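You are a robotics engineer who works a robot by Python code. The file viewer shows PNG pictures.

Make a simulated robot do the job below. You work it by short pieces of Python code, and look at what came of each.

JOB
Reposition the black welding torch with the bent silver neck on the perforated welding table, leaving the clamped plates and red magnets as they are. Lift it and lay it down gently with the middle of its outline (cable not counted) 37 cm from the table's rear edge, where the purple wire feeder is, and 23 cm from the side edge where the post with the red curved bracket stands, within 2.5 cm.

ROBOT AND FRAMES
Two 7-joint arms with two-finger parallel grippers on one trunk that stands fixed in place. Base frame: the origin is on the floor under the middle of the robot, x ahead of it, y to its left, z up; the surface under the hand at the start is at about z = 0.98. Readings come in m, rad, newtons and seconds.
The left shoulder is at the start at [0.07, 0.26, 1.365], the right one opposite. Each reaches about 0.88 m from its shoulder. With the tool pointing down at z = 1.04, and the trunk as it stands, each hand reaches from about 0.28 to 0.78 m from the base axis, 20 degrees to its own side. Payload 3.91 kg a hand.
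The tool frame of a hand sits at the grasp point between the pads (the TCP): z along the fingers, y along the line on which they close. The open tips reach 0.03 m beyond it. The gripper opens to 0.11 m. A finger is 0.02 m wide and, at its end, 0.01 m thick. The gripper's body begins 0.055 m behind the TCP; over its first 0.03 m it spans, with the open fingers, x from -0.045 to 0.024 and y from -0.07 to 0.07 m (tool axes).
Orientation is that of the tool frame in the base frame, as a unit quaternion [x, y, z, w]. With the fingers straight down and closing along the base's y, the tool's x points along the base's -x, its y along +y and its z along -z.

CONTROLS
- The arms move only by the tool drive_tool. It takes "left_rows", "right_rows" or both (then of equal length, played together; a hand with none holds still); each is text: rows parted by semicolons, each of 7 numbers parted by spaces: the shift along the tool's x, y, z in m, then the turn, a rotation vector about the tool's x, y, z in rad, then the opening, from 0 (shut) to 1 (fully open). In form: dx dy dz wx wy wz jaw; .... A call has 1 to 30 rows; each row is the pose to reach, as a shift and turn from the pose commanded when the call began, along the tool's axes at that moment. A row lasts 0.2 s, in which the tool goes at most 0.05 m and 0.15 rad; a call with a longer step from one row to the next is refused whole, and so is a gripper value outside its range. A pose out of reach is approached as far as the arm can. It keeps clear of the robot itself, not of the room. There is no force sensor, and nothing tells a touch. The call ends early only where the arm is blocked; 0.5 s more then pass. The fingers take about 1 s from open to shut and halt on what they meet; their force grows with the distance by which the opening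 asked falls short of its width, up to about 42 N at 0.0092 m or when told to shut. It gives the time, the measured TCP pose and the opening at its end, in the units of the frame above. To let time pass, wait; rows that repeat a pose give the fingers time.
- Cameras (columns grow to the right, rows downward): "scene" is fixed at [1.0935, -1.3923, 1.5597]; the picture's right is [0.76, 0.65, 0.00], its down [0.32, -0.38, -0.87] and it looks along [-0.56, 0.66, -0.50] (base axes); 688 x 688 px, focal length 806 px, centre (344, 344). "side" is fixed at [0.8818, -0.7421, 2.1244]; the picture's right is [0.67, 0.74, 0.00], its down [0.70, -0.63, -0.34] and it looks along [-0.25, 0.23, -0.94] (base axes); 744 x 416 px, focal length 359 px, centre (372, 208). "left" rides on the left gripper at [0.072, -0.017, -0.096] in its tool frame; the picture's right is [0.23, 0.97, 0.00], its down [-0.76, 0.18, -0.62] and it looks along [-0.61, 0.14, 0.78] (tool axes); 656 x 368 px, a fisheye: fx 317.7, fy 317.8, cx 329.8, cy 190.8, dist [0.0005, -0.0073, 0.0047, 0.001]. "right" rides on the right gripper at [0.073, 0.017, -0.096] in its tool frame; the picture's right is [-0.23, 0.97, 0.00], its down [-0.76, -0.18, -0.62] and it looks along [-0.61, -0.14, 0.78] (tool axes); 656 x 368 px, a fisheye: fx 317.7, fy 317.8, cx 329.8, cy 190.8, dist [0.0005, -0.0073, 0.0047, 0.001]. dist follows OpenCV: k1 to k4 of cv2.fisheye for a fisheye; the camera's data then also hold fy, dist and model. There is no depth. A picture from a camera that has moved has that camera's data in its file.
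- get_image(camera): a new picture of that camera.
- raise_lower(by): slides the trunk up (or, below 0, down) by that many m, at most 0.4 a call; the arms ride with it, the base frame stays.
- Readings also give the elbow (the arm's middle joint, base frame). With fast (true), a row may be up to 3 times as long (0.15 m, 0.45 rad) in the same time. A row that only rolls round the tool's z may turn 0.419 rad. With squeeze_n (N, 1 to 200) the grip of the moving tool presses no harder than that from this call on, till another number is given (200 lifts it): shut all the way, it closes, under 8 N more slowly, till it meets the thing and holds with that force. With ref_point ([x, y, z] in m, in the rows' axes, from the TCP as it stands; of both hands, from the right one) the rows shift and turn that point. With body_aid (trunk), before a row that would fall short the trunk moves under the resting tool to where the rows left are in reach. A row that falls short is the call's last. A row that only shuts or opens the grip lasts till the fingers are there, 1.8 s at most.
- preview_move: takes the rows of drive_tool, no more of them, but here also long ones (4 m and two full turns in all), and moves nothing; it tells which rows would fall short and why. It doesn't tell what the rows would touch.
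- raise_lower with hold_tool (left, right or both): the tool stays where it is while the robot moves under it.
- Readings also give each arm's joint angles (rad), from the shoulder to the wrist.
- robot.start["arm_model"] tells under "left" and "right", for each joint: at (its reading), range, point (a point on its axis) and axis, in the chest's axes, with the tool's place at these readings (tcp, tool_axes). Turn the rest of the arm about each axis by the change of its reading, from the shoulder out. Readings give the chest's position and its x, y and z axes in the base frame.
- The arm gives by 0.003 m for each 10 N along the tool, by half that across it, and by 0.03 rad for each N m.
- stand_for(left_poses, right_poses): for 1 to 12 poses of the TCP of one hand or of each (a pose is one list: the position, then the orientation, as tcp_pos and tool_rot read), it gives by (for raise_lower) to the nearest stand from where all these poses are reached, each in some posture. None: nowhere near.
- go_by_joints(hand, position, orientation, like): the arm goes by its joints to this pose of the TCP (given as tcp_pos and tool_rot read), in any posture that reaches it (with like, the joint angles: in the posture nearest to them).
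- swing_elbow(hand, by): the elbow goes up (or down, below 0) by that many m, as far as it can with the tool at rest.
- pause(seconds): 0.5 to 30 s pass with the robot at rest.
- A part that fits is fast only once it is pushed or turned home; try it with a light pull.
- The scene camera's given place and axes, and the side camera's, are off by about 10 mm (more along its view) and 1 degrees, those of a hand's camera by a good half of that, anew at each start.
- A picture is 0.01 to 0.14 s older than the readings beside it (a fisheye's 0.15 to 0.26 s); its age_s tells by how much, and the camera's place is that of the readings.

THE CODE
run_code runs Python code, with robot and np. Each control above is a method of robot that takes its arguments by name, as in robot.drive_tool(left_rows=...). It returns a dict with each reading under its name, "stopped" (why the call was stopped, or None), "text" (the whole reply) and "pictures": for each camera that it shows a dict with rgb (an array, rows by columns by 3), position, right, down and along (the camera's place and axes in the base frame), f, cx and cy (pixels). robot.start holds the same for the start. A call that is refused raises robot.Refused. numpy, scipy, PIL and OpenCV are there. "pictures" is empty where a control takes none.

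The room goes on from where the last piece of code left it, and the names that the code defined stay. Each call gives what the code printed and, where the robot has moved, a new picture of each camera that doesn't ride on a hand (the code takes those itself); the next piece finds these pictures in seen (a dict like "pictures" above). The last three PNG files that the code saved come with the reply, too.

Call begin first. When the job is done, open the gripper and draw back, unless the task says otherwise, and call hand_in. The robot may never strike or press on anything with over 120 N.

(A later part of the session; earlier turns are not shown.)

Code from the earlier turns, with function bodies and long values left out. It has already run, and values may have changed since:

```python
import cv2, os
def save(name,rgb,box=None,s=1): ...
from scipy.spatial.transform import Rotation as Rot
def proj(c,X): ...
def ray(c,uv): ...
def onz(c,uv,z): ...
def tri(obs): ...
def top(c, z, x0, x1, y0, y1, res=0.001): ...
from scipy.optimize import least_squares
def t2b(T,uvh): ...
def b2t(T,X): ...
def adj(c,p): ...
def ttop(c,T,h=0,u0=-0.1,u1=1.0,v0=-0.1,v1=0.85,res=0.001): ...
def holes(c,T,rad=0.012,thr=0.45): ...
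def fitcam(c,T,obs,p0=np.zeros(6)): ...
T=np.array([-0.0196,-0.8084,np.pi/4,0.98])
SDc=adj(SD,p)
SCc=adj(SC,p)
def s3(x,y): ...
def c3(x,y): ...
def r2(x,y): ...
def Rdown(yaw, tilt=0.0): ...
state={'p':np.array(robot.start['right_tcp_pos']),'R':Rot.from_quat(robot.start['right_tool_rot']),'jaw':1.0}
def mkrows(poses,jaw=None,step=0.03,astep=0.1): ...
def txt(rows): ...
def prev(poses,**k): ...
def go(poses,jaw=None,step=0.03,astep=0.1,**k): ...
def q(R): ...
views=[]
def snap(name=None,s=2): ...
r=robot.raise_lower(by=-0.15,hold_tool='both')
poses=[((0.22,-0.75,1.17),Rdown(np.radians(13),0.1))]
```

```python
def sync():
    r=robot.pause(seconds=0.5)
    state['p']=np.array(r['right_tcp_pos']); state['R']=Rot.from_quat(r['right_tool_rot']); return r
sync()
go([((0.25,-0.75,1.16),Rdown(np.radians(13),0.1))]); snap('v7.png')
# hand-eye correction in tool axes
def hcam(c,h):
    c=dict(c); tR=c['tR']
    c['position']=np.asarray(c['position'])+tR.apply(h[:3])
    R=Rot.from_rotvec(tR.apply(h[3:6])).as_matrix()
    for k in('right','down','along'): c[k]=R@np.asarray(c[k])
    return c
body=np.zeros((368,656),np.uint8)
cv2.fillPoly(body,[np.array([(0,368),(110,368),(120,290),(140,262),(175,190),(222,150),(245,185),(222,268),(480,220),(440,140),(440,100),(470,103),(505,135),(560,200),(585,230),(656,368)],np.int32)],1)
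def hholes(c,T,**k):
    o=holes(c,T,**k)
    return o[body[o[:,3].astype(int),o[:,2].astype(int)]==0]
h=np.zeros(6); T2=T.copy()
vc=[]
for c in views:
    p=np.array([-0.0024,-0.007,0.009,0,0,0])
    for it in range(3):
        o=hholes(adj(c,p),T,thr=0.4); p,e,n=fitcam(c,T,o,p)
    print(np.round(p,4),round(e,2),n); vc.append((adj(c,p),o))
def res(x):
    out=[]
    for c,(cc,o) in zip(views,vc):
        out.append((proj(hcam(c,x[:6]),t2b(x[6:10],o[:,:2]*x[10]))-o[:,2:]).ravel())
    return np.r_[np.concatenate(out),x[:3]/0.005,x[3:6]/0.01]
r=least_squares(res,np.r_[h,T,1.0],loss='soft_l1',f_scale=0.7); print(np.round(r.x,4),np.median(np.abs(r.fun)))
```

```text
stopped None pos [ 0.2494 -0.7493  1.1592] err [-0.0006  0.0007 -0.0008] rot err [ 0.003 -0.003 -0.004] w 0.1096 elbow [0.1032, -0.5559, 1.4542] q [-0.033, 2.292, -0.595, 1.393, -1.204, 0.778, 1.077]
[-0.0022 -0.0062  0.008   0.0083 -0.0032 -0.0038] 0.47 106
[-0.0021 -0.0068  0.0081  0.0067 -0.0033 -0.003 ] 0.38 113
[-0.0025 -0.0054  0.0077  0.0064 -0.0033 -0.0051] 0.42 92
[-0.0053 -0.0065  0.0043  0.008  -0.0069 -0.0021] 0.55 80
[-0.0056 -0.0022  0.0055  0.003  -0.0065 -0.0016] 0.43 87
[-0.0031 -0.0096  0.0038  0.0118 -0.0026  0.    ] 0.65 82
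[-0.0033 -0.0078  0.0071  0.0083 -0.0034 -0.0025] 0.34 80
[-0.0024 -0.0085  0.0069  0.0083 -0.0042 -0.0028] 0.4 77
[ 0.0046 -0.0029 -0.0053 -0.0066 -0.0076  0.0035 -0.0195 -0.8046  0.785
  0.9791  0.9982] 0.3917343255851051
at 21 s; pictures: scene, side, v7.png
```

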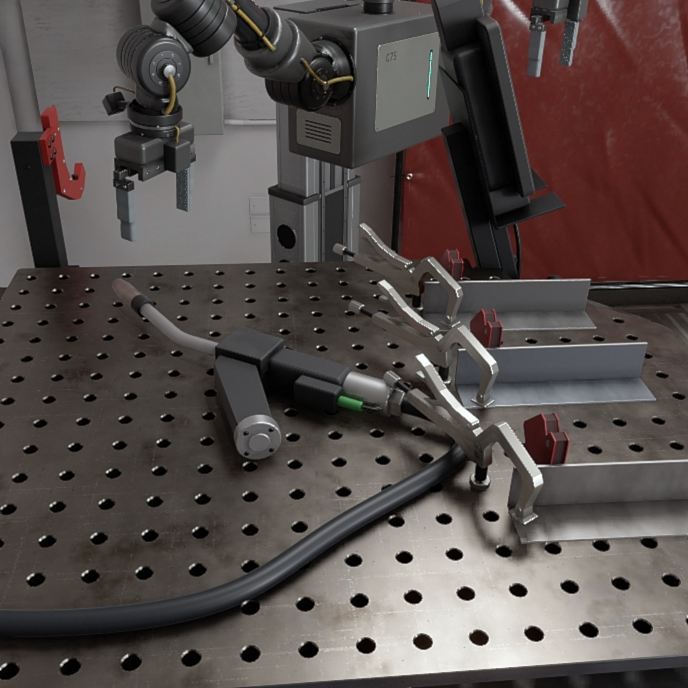

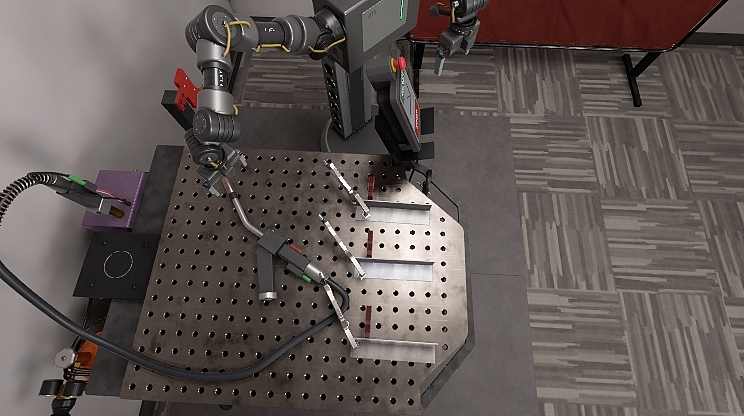

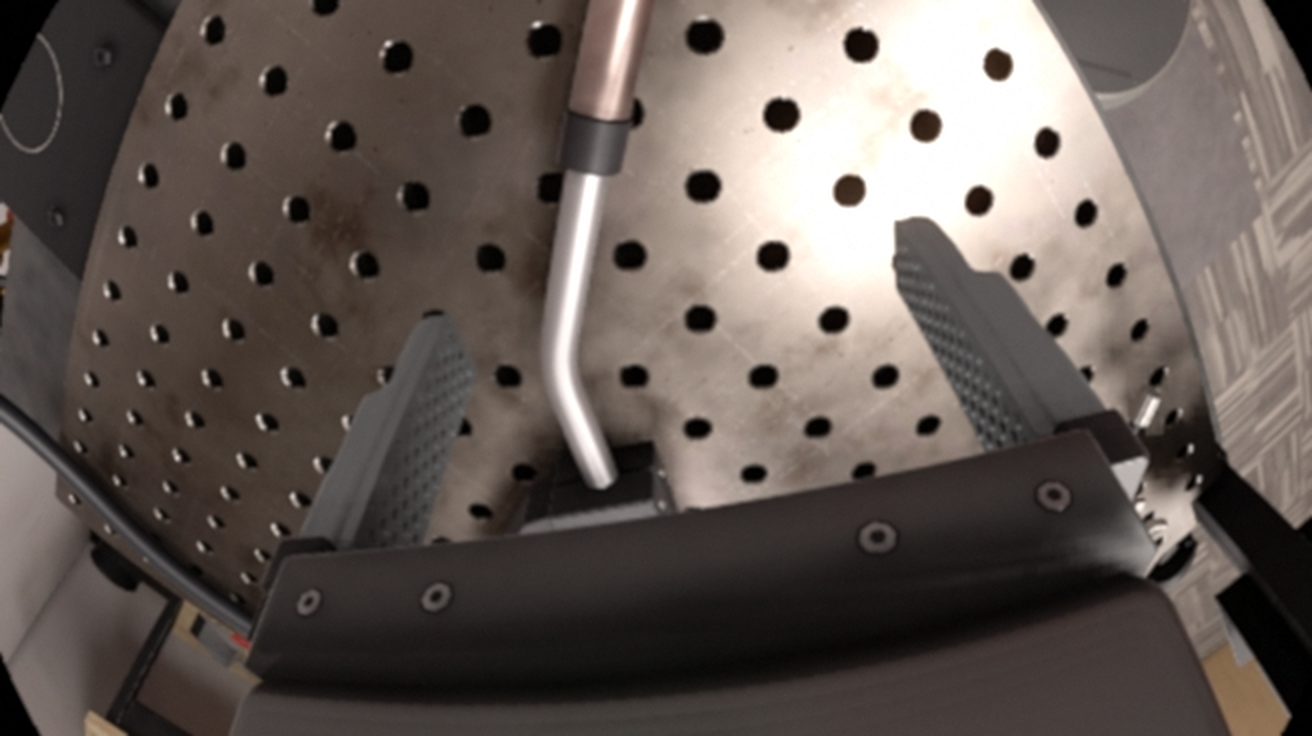

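```python
r=least_squares(lambda x:res(np.r_[x,1.0]),np.r_[h,T],loss='soft_l1',f_scale=0.7); hE=r.x[:6]; T2=r.x[6:]; print(hE,T2)
V=[v[0] for v in vc]
pts={
'k3 end':[(SCc,c3(893,463)),(SDc,s3(782,521)),(V[3],r2(712,264)),(V[4],r2(719,238)),(V[5],r2(739,349))],
'k3 mid':[(SCc,c3(907,475)),(V[1],r2(595,487)),(V[2],r2(808,470)),(V[3],r2(711,280)),(V[4],r2(725,255)),(V[5],r2(728,360))],
'k2 mid':[(SCc,c3(798,260)),(V[0],r2(428,295)),(V[1],r2(715,277)),(V[2],r2(982,245)),(V[3],r2(1006,30)),(V[5],r2(1040,227)),(V[6],r2(1280,175))],
'k2 body':[(SCc,c3(858,290)),(V[1],r2(722,335)),(V[3],r2(970,98)),(V[6],r2(1260,240))],
'k3 body':[(SCc,c3(962,520)),(V[3],r2(693,323)),(V[4],r2(740,290))],
'blockA':[(SCc,c3(447,325)),(V[2],r2(697,136)),(V[6],r2(718,252))],
'blockB':[(SCc,c3(580,358)),(V[2],r2(750,250)),(V[6],r2(752,382)),(V[5],r2(850,135)),(V[4],r2(436,45))],
'blockC':[(SCc,c3(512,420)),(V[2],r2(654,291)),(V[6],r2(628,409)),(V[5],r2(697,135)),(V[4],r2(378,151))],
'blockD':[(SCc,c3(378,380)),(V[2],r2(588,190)),(V[6],r2(574,289)),(V[4],r2(231,97))],
'trig f':[(V[0],r2(287,317)),(V[1],r2(511,297)),(V[4],r2(485,42))],
'trig r':[(V[0],r2(322,360)),(V[1],r2(543,343)),(V[4],r2(570,80))],
'body rear top':[(SCc,c3(770,462)),(V[3],r2(672,178)),(V[2],r2(770,394)),(V[5],r2(735,280))],
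'collar':[(SCc,c3(157,255)),(SDc,s3(521,286)),(V[7],r2(596,145))],
'flange':[(SCc,c3(508,668)),(SDc,s3(624,601))],
'green':[(SCc,c3(780,548)),(SDc,s3(740,536)),(V[3],r2(625,210)),(V[4],r2(620,220))],
}
F={}
for k,v in pts.items():
    X,e=tri(v); F[k]=b2t(T,X); print(k,np.round(b2t(T,X),4),'maxerr',np.abs(np.array(e)).max())
def grid(im,u0,v0,res,st=0.05):
    im=im.copy(); H,W=im.shape[:2]
    for u in np.arange(np.ceil(u0/st)*st,u0+W*res,st):
        x=int(round((u-u0)/res)); cv2.line(im,(x,0),(x,10),(255,255,0),1); cv2.putText(im,'%.2f'%u,(x-14,22),0,0.4,(255,255,0),1)
    for v in np.arange(np.ceil(v0/st)*st,v0+H*res,st):
        y=int(round((v-v0)/res)); cv2.line(im,(0,y),(10,y),(255,255,0),1); cv2.putText(im,'%.2f'%v,(12,y+4),0,0.4,(255,255,0),1)
    return im
save('a.png',grid(ttop(SDc,T,0.025,0.1,0.7,0.05,0.6,0.0005),0.1,0.05,0.0005))
save('b.png',grid(ttop(V[4],T,0.025,0.1,0.7,0.05,0.6,0.0005),0.1,0.05,0.0005))
save('c.png',grid(ttop(V[2],T,0.025,0.1,0.7,0.05,0.6,0.0005),0.1,0.05,0.0005))
```

```text
[ 0.00530528 -0.00275304 -0.00482167 -0.00672356 -0.00777486  0.00308063] [-0.02061028 -0.80472932  0.78543163  0.97802019]
k3 end [0.5176 0.4075 0.0535] maxerr 1.5
k3 mid [0.5228 0.4156 0.0558] maxerr 1.3
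k2 mid [0.4785 0.2052 0.0808] maxerr 113.8
k2 body [0.4937 0.2074 0.0837] maxerr 98.8
k3 body [0.5393 0.4465 0.0552] maxerr 2.5
blockA [0.3386 0.273  0.05  ] maxerr 0.9
blockB [0.3955 0.3076 0.0506] maxerr 0.9
blockC [0.366  0.3564 0.0503] maxerr 0.8
blockD [0.309  0.3222 0.0512] maxerr 1.2
trig f [0.4108 0.3205 0.0265] maxerr 0.5
trig r [0.4445 0.34   0.0281] maxerr 1.5
body rear top [0.469  0.385  0.0429] maxerr 1.0
collar [0.198  0.1619 0.0318] maxerr 1.9
flange [0.362  0.4937 0.0279] maxerr 0.5
green [0.4727 0.4229 0.0283] maxerr 2.0
at 21 s; pictures: a.png, b.png, c.png
```

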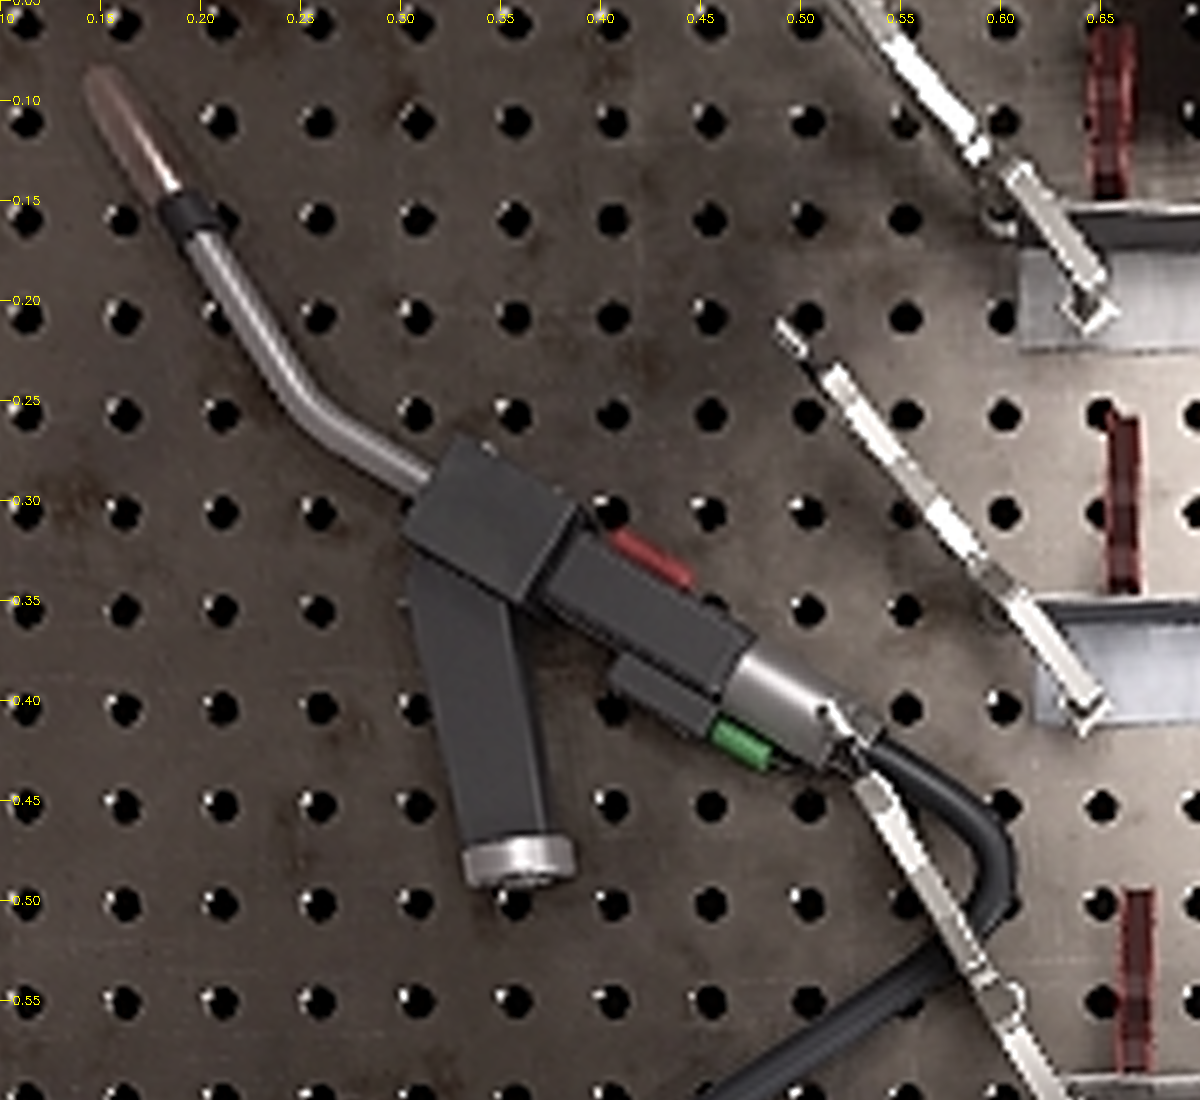

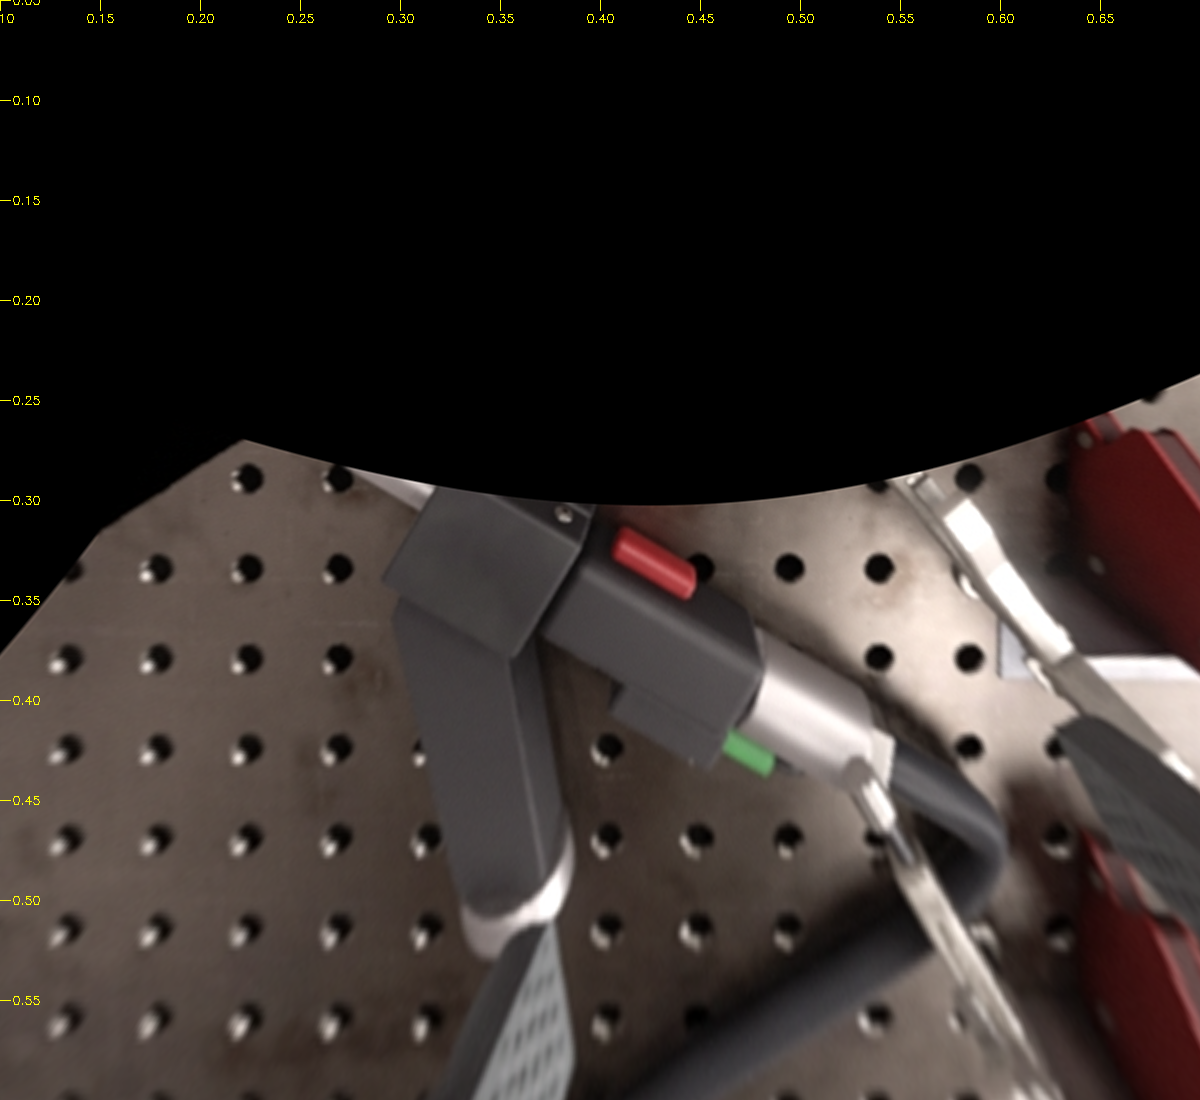

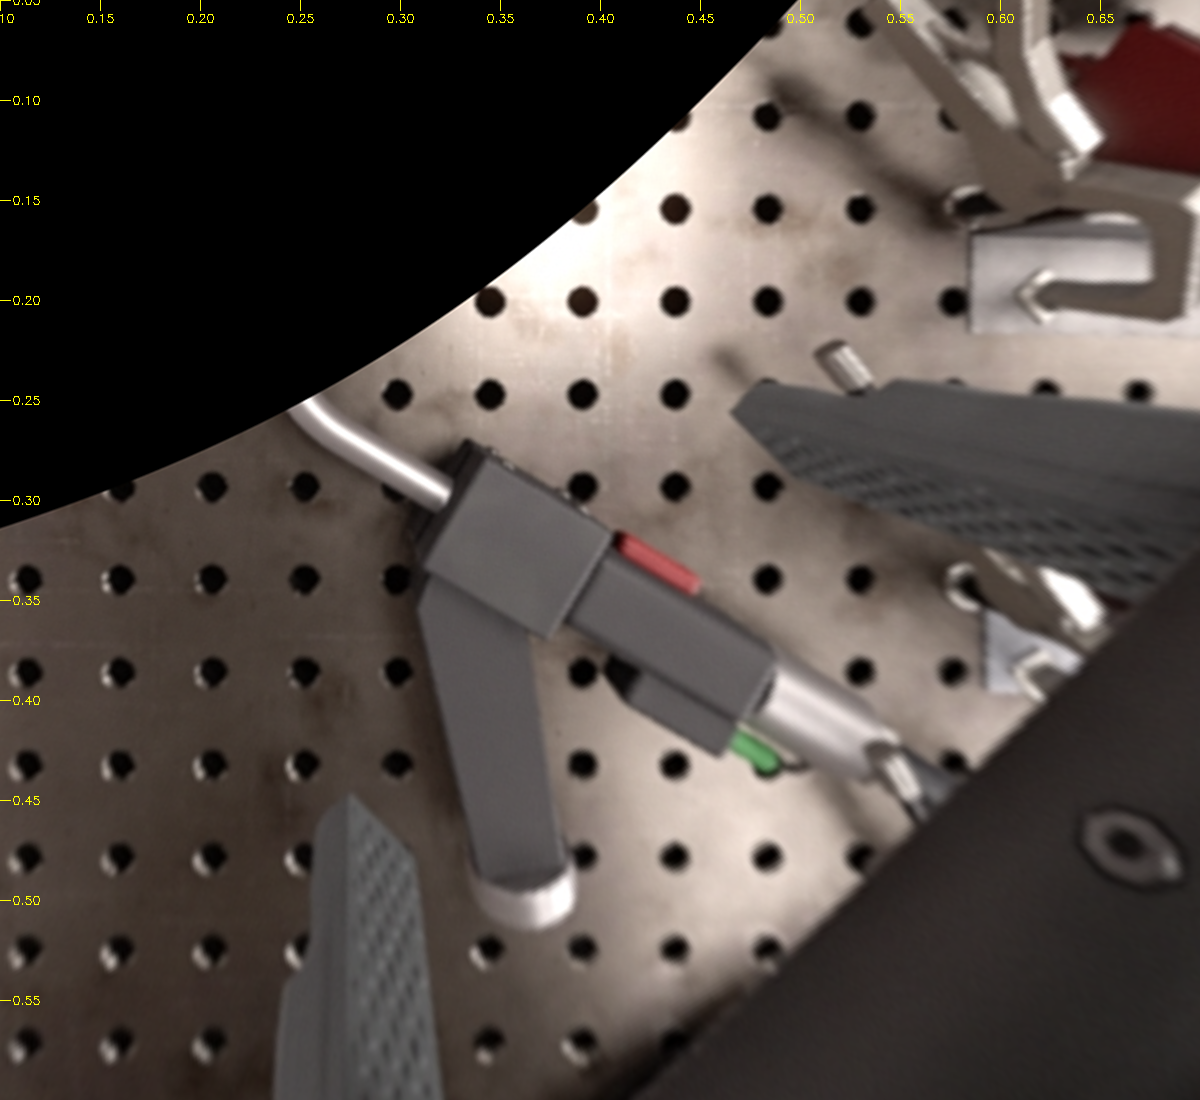

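```python
ims=[grid(ttop(c,T,0.044,0.26,0.46,0.28,0.52,0.0004),0.26,0.28,0.0004,0.02) for c in (V[2],V[3],V[6],V[4],V[5],SCc)]
H=min(i.shape[0] for i in ims); W=min(i.shape[1] for i in ims); ims=[i[:H,:W] for i in ims]
save('a.png',np.vstack([np.hstack(ims[:3]),np.hstack(ims[3:])]))
ims=[grid(ttop(c,T,0.0,-0.08,0.42,-0.08,0.42,0.0007),-0.08,-0.08,0.0007) for c in (V[7],SDc)]
save('b.png',np.hstack(ims))
outline=np.array([(0.143,0.088),(0.155,0.082),(0.170,0.097),(0.200,0.142),(0.212,0.160),(0.209,0.164),(0.255,0.240),(0.270,0.257),(0.318,0.286),(0.3386,0.273),(0.3955,0.3076),(0.392,0.315),(0.407,0.322),(0.411,0.313),(0.448,0.337),(0.444,0.345),(0.480,0.368),(0.478,0.372),(0.528,0.399),(0.543,0.413),(0.527,0.440),(0.508,0.436),(0.482,0.435),(0.452,0.420),(0.405,0.392),(0.414,0.377),(0.366,0.352),(0.359,0.353),(0.376,0.467),(0.386,0.467),(0.388,0.487),(0.334,0.493),(0.331,0.472),(0.305,0.345),(0.309,0.322),(0.309,0.301),(0.260,0.272),(0.240,0.250),(0.194,0.172),(0.180,0.153),(0.147,0.110)])
def rot2(a): return np.array([[np.cos(a),-np.sin(a)],[np.sin(a),np.cos(a)]])
def boxc(pts,a):
    Q=pts@rot2(a).T; return ((Q.min(0)+Q.max(0))/2)@rot2(a)
for d in (0,3,5,8,-31): print(d,boxc(outline,np.radians(d)))
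hull=cv2.convexHull(outline.astype(np.float32)); m=cv2.moments(hull*1000); print('hull',m['m10']/m['m00'],m['m01']/m['m00'])
m=cv2.moments(outline.astype(np.float32)*1000); print('area',m['m10']/m['m00'],m['m01']/m['m00'])
print(cv2.minAreaRect(outline.astype(np.float32)*1000))
```

```text
0 [0.343  0.2875]
3 [0.34466398 0.28225063]
5 [0.34546427 0.27866677]
8 [0.34630094 0.27398741]
-31 [0.30061895 0.32121967]
hull 340.0336336023905 327.99059022088124
area 358.6485879868622 341.95567211152365
((285.45062255859375, 322.30255126953125), (520.555419921875, 197.2593231201172), 40.36008071899414)
at 21 s; pictures: a.png, b.png
```

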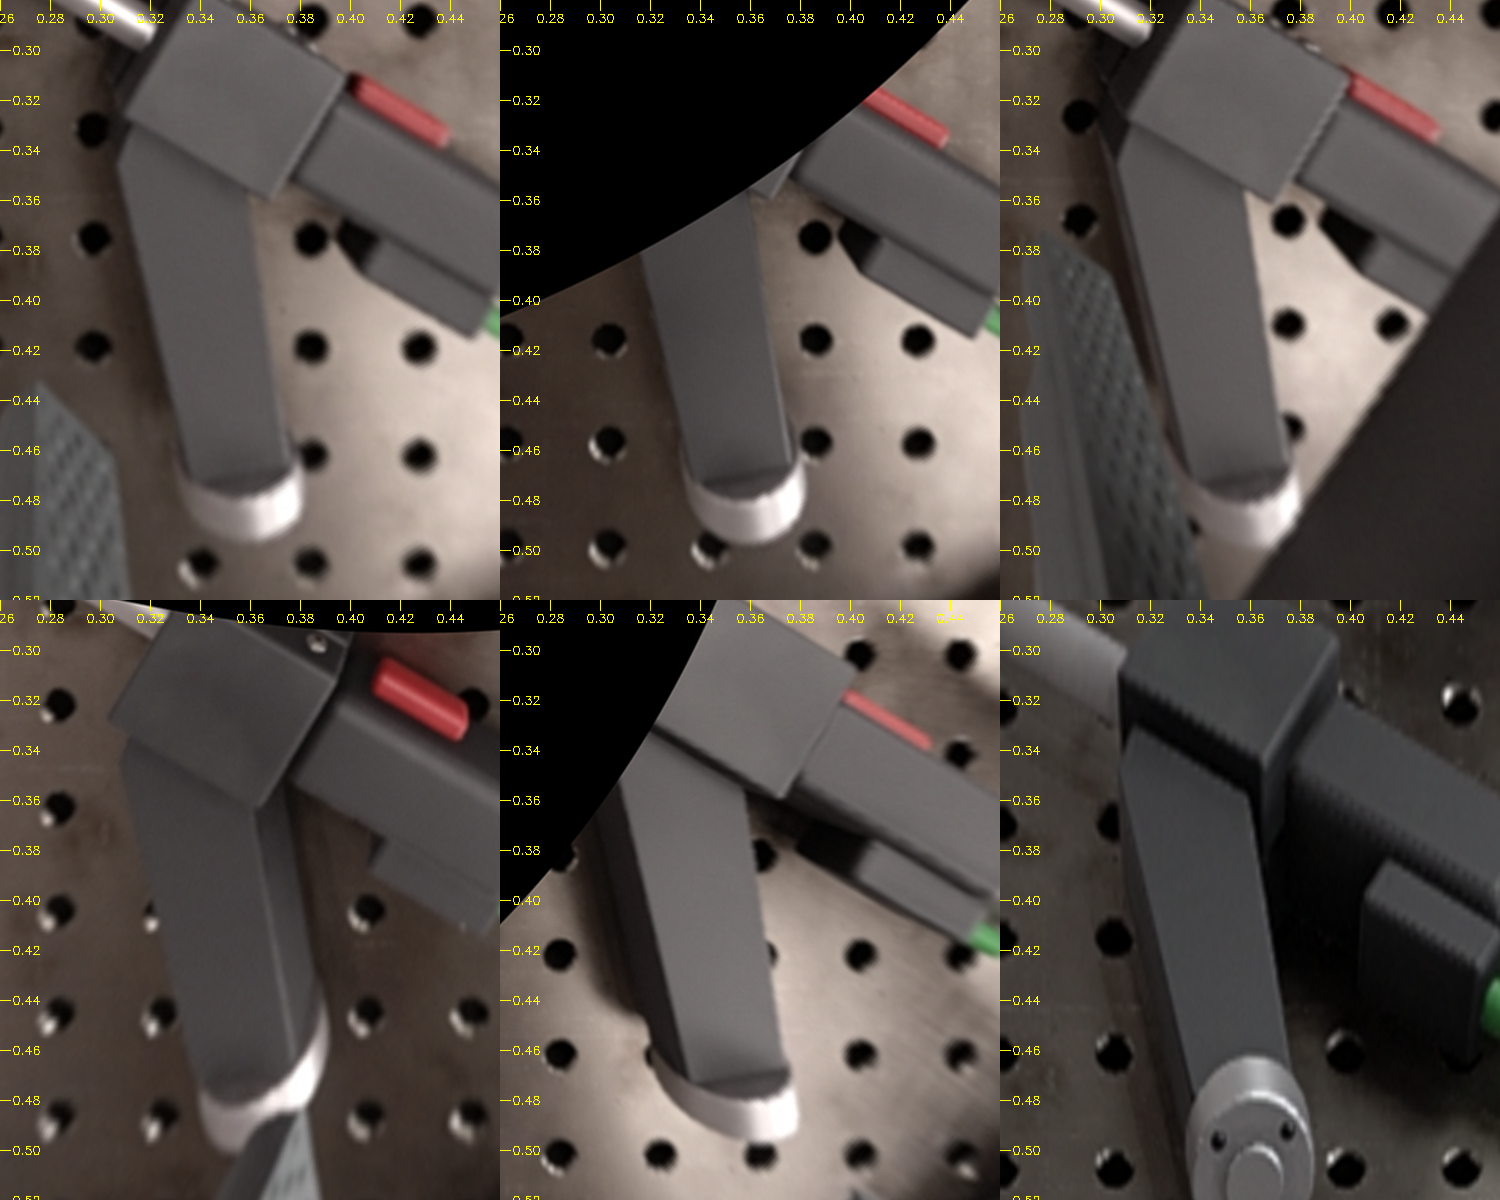

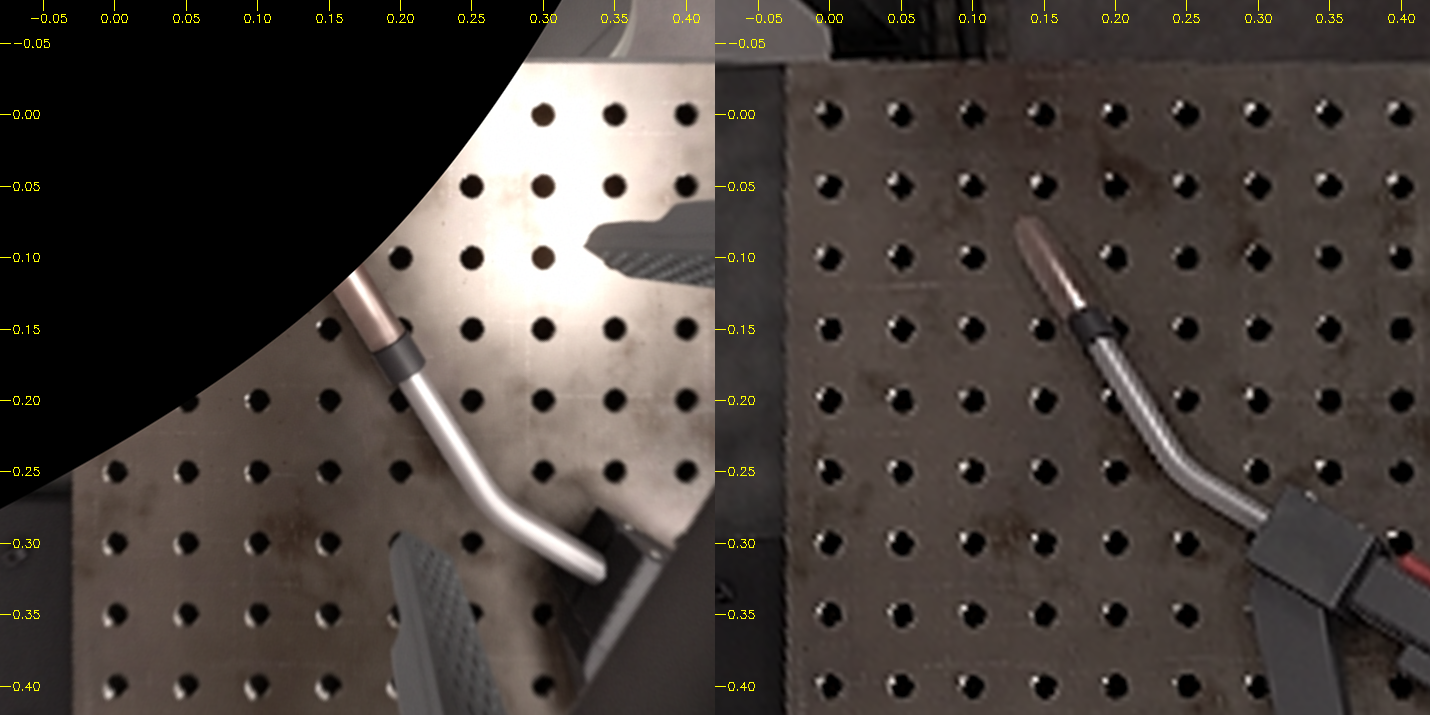

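```python
gy=np.radians(-34.7)
G=t2b(T2,[0.341,0.393,0.037]); print(G)
for tilt in (-0.25,-0.32,-0.38,-0.45):
    R=Rdown(gy,tilt); zt=R.apply([0,0,1])
    print(tilt, robot.stand_for(right_poses=[list(G)+q(R),list(G+[0,0,0.03])+q(R)])['text'])
    prev([(G-0.11*zt,R),(G-0.05*zt,R),(G,R),(G+[0,0,0.02],R)])
```

```text
[ 0.49840733 -0.8414815   1.01502019]
-0.25 by: None
every row is in reach
-0.32 by: None
every row is in reach
-0.38 by: None
every row is in reach
-0.45 by: 0.0
every row is in reach
at 21 s; pictures: scene, side
```

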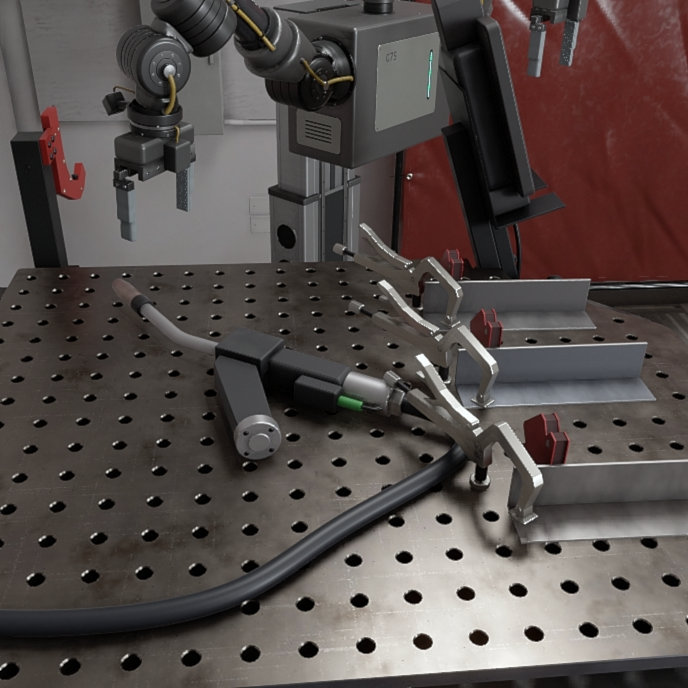

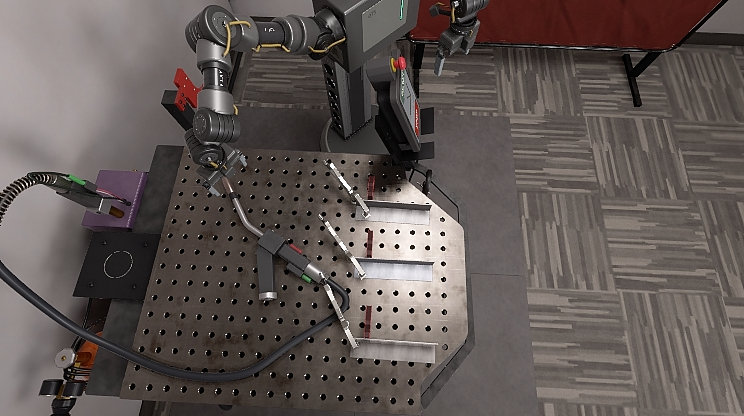

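```python
RG=Rdown(gy,-0.38); zt=RG.apply([0,0,1])
sync()
go([(G-0.13*zt,RG),(G-0.10*zt,RG)],jaw=0.6,step=0.025)
def overlay(name,extra=[]):
    c=snap(); ch=hcam(c,hE)
    im=cv2.resize(np.asarray(c['rgb']).astype(np.uint8),None,fx=2,fy=2,interpolation=cv2.INTER_CUBIC)
    def pl(X,col,closed=False):
        uv=(proj(ch,np.array(X))*2+0.5).astype(np.int32); cv2.polylines(im,[uv],closed,col,1,cv2.LINE_AA)
    pl(t2b(T2,np.array([F['blockA'],F['blockB'],F['blockC'],F['blockD']])),(0,255,0),True)
    pl(t2b(T2,np.array([(0.307,0.345,.044),(0.321,0.4075,.044),(0.335,0.47,.044),(0.374,0.466,.044),(0.3665,0.412,.044),(0.359,0.358,.044)])),(0,255,0))
    for X in extra: pl(X,(255,255,0),True)
    save(name,im); return c
def fing(p,R,w):
    return [p+R.apply(np.array([(-.01,s*w/2,.03),(.01,s*w/2,.03),(.01,s*(w/2+.01),.03),(-.01,s*(w/2+.01),.03)])) for s in(1,-1)]
overlay('a.png',fing(G,RG,0.066)+fing(state['p'],RG,0.066));
```

```text
stopped None pos [ 0.4675 -0.8205  1.1096] err [-0.0004 -0.0001  0.0017] rot err [0.001 0.003 0.002] w 0.0657 elbow [0.2087, -0.5853, 1.3518] q [-0.634, 2.098, 0.084, 0.894, -0.911, 0.576, 2.044]
at 25 s; pictures: scene, side, a.png
```

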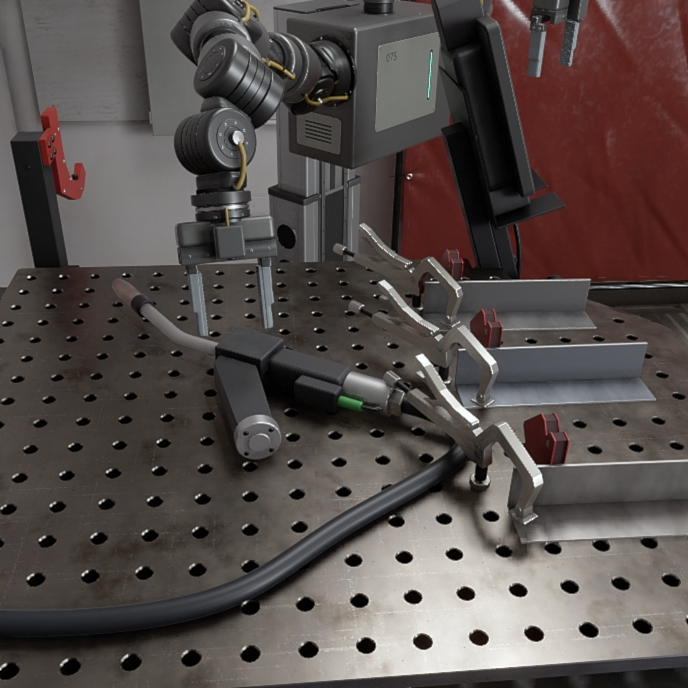

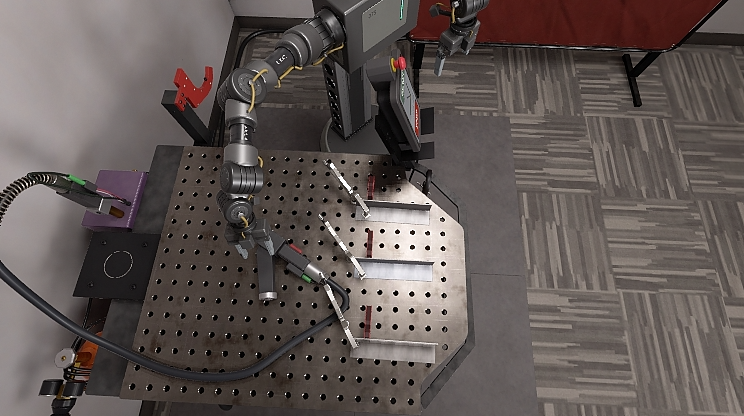

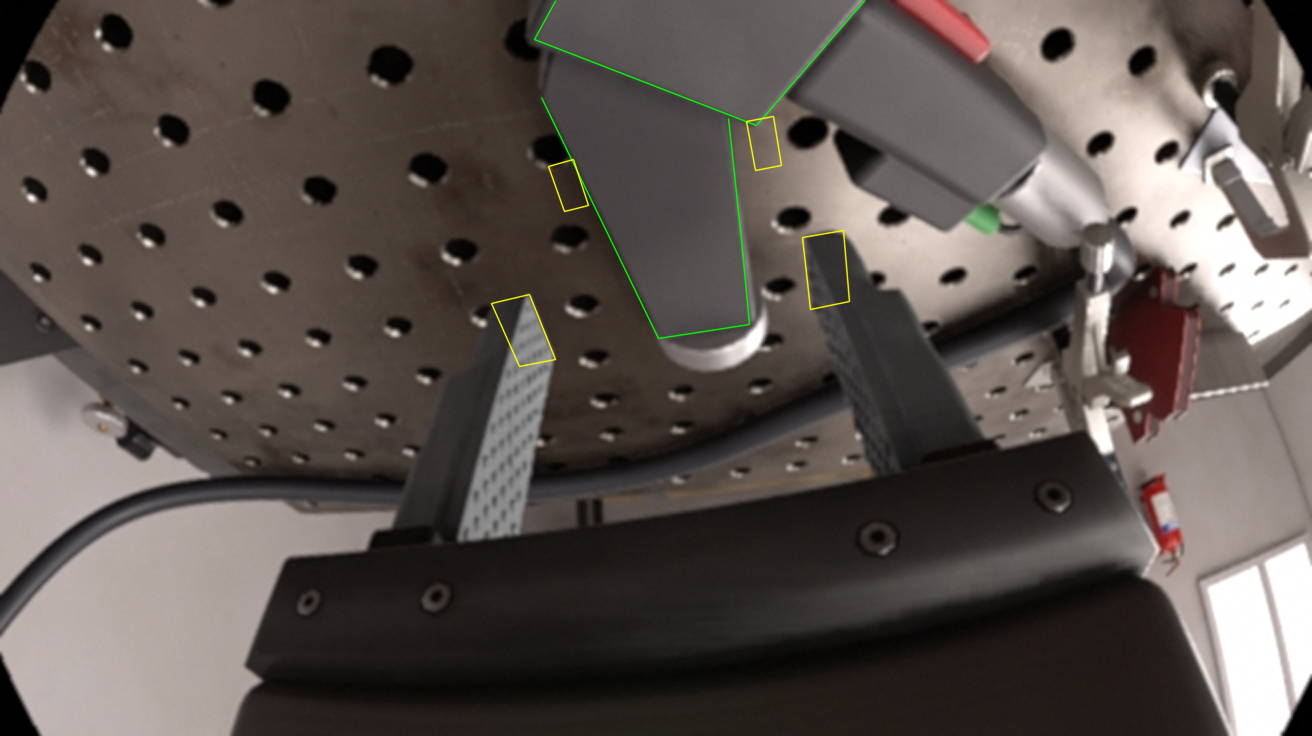

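```python
def sync_if(tol=0.002):
    r=state['last']; mp=np.array(r['right_tcp_pos'])
    if np.linalg.norm(mp-state['p'])>tol: state['p']=mp; state['R']=Rot.from_quat(r['right_tool_rot'])
sync()
go([(G-0.035*zt,RG)],step=0.015); overlay('a.png',fing(G,RG,0.066))
save('s.png',robot.get_image(camera='scene')['pictures']['scene']['rgb'],(150,250,450,500),3)
```

```text
stopped None pos [ 0.4865 -0.8349  1.0464] err [-0.0012 -0.0008 -0.0011] rot err [-0.002  0.001  0.004] w 0.0657 elbow [0.2367, -0.5889, 1.3106] q [-0.901, 2.084, 0.178, 0.785, -0.745, 0.613, 2.117]
at 27 s; pictures: scene, side, a.png, s.png
```

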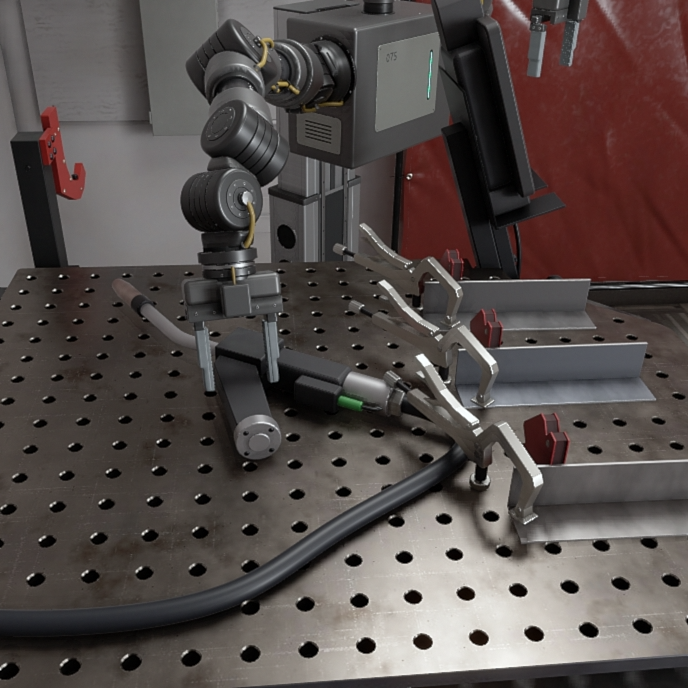

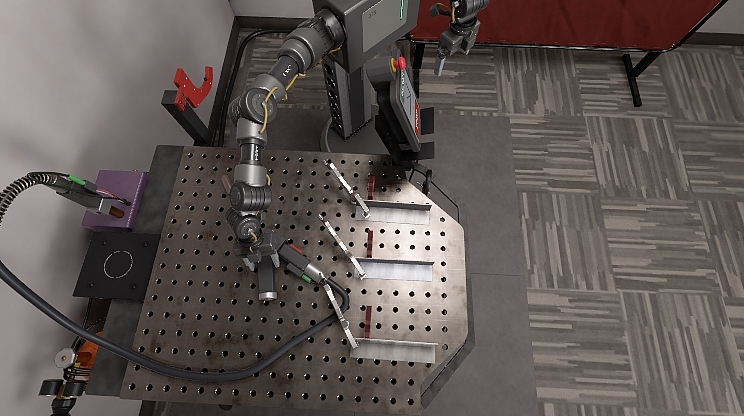

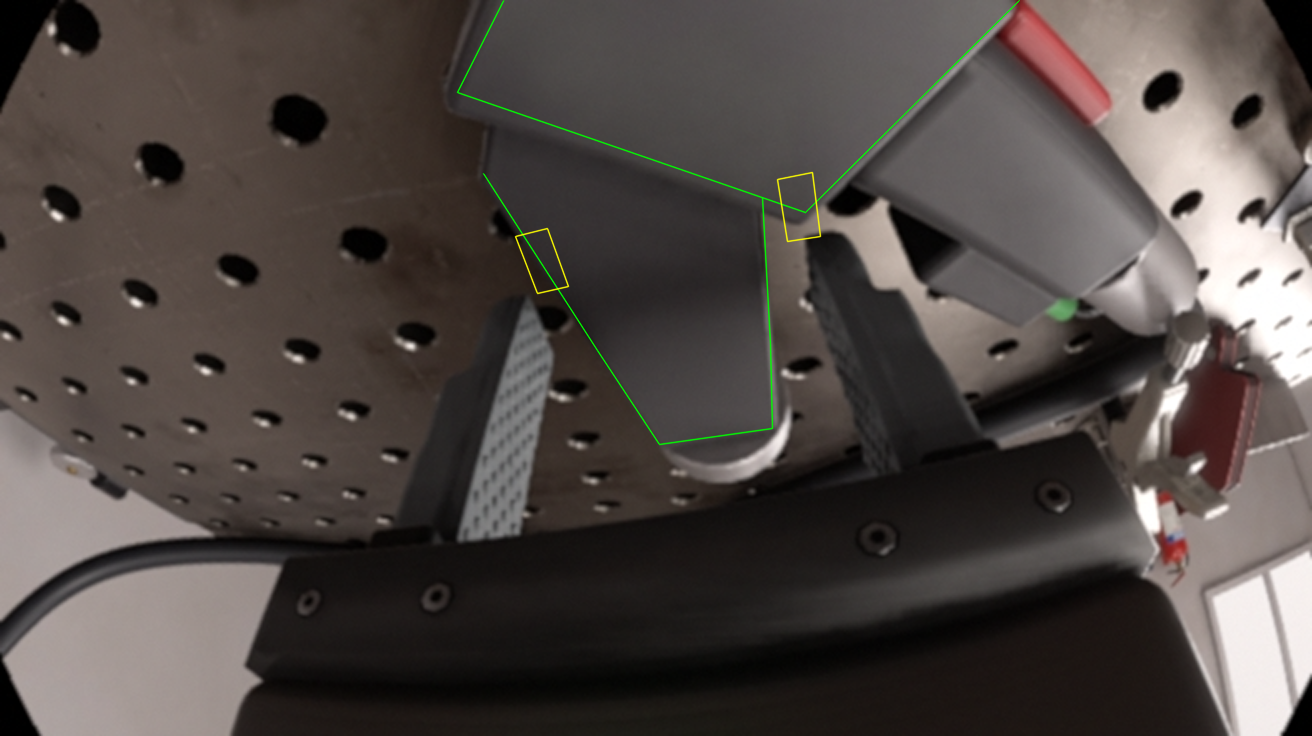

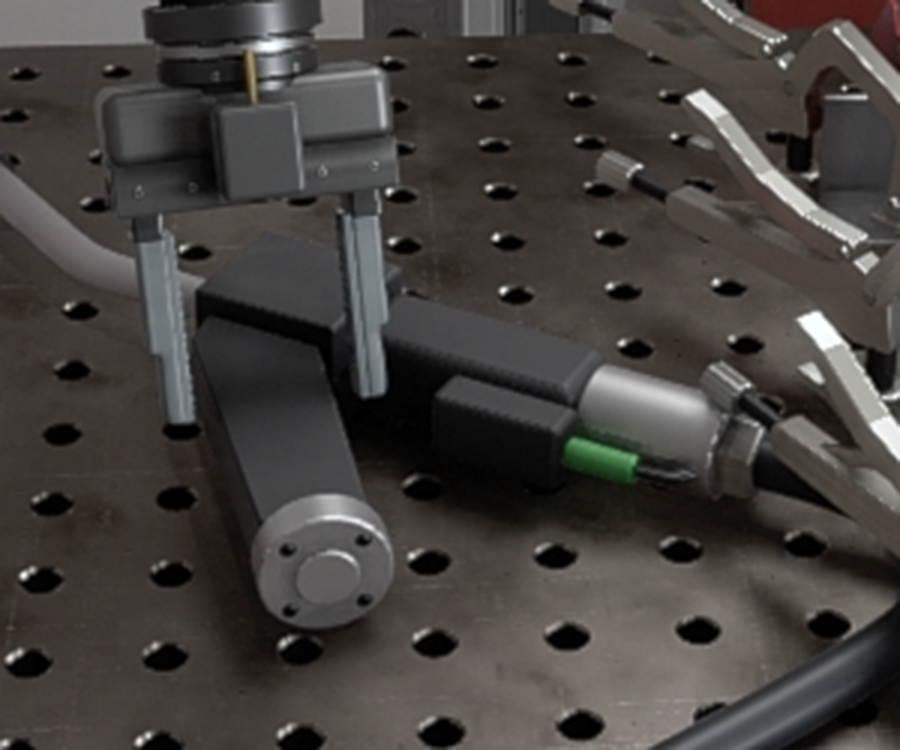

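```python
G2=G+np.array([0.0005,0.0005,0.002])
go([(G2,RG)],step=0.008); overlay('a.png')
go([(G2,RG)],jaw=0.44,step=0.008)
go([(G2,RG)],jaw=0.0); overlay('b.png')
save('s.png',robot.get_image(camera='scene')['pictures']['scene']['rgb'],(150,250,450,500),3)
```

```text
stopped None pos [ 0.4981 -0.8426  1.0167] err [-0.0008 -0.0016 -0.0003] rot err [-0.003  0.002  0.001] w 0.0657 elbow [0.2553, -0.583, 1.2846] q [-1.061, 2.094, 0.229, 0.7, -0.649, 0.656, 2.171]
stopped None pos [ 0.4966 -0.842   1.015 ] err [-0.0023 -0.001  -0.002 ] rot err [-0.002  0.003 -0.005] w 0.0484 elbow [0.2559, -0.5834, 1.2838] q [-1.063, 2.094, 0.23, 0.7, -0.651, 0.654, 2.175]
stopped None pos [ 0.4968 -0.842   1.0151] err [-0.0021 -0.001  -0.0019] rot err [ 0.     0.002 -0.005] w 0.0477 elbow [0.2567, -0.5856, 1.2832] q [-1.063, 2.094, 0.23, 0.698, -0.651, 0.658, 2.175]
at 31 s; pictures: scene, side, a.png, b.png, s.png
```

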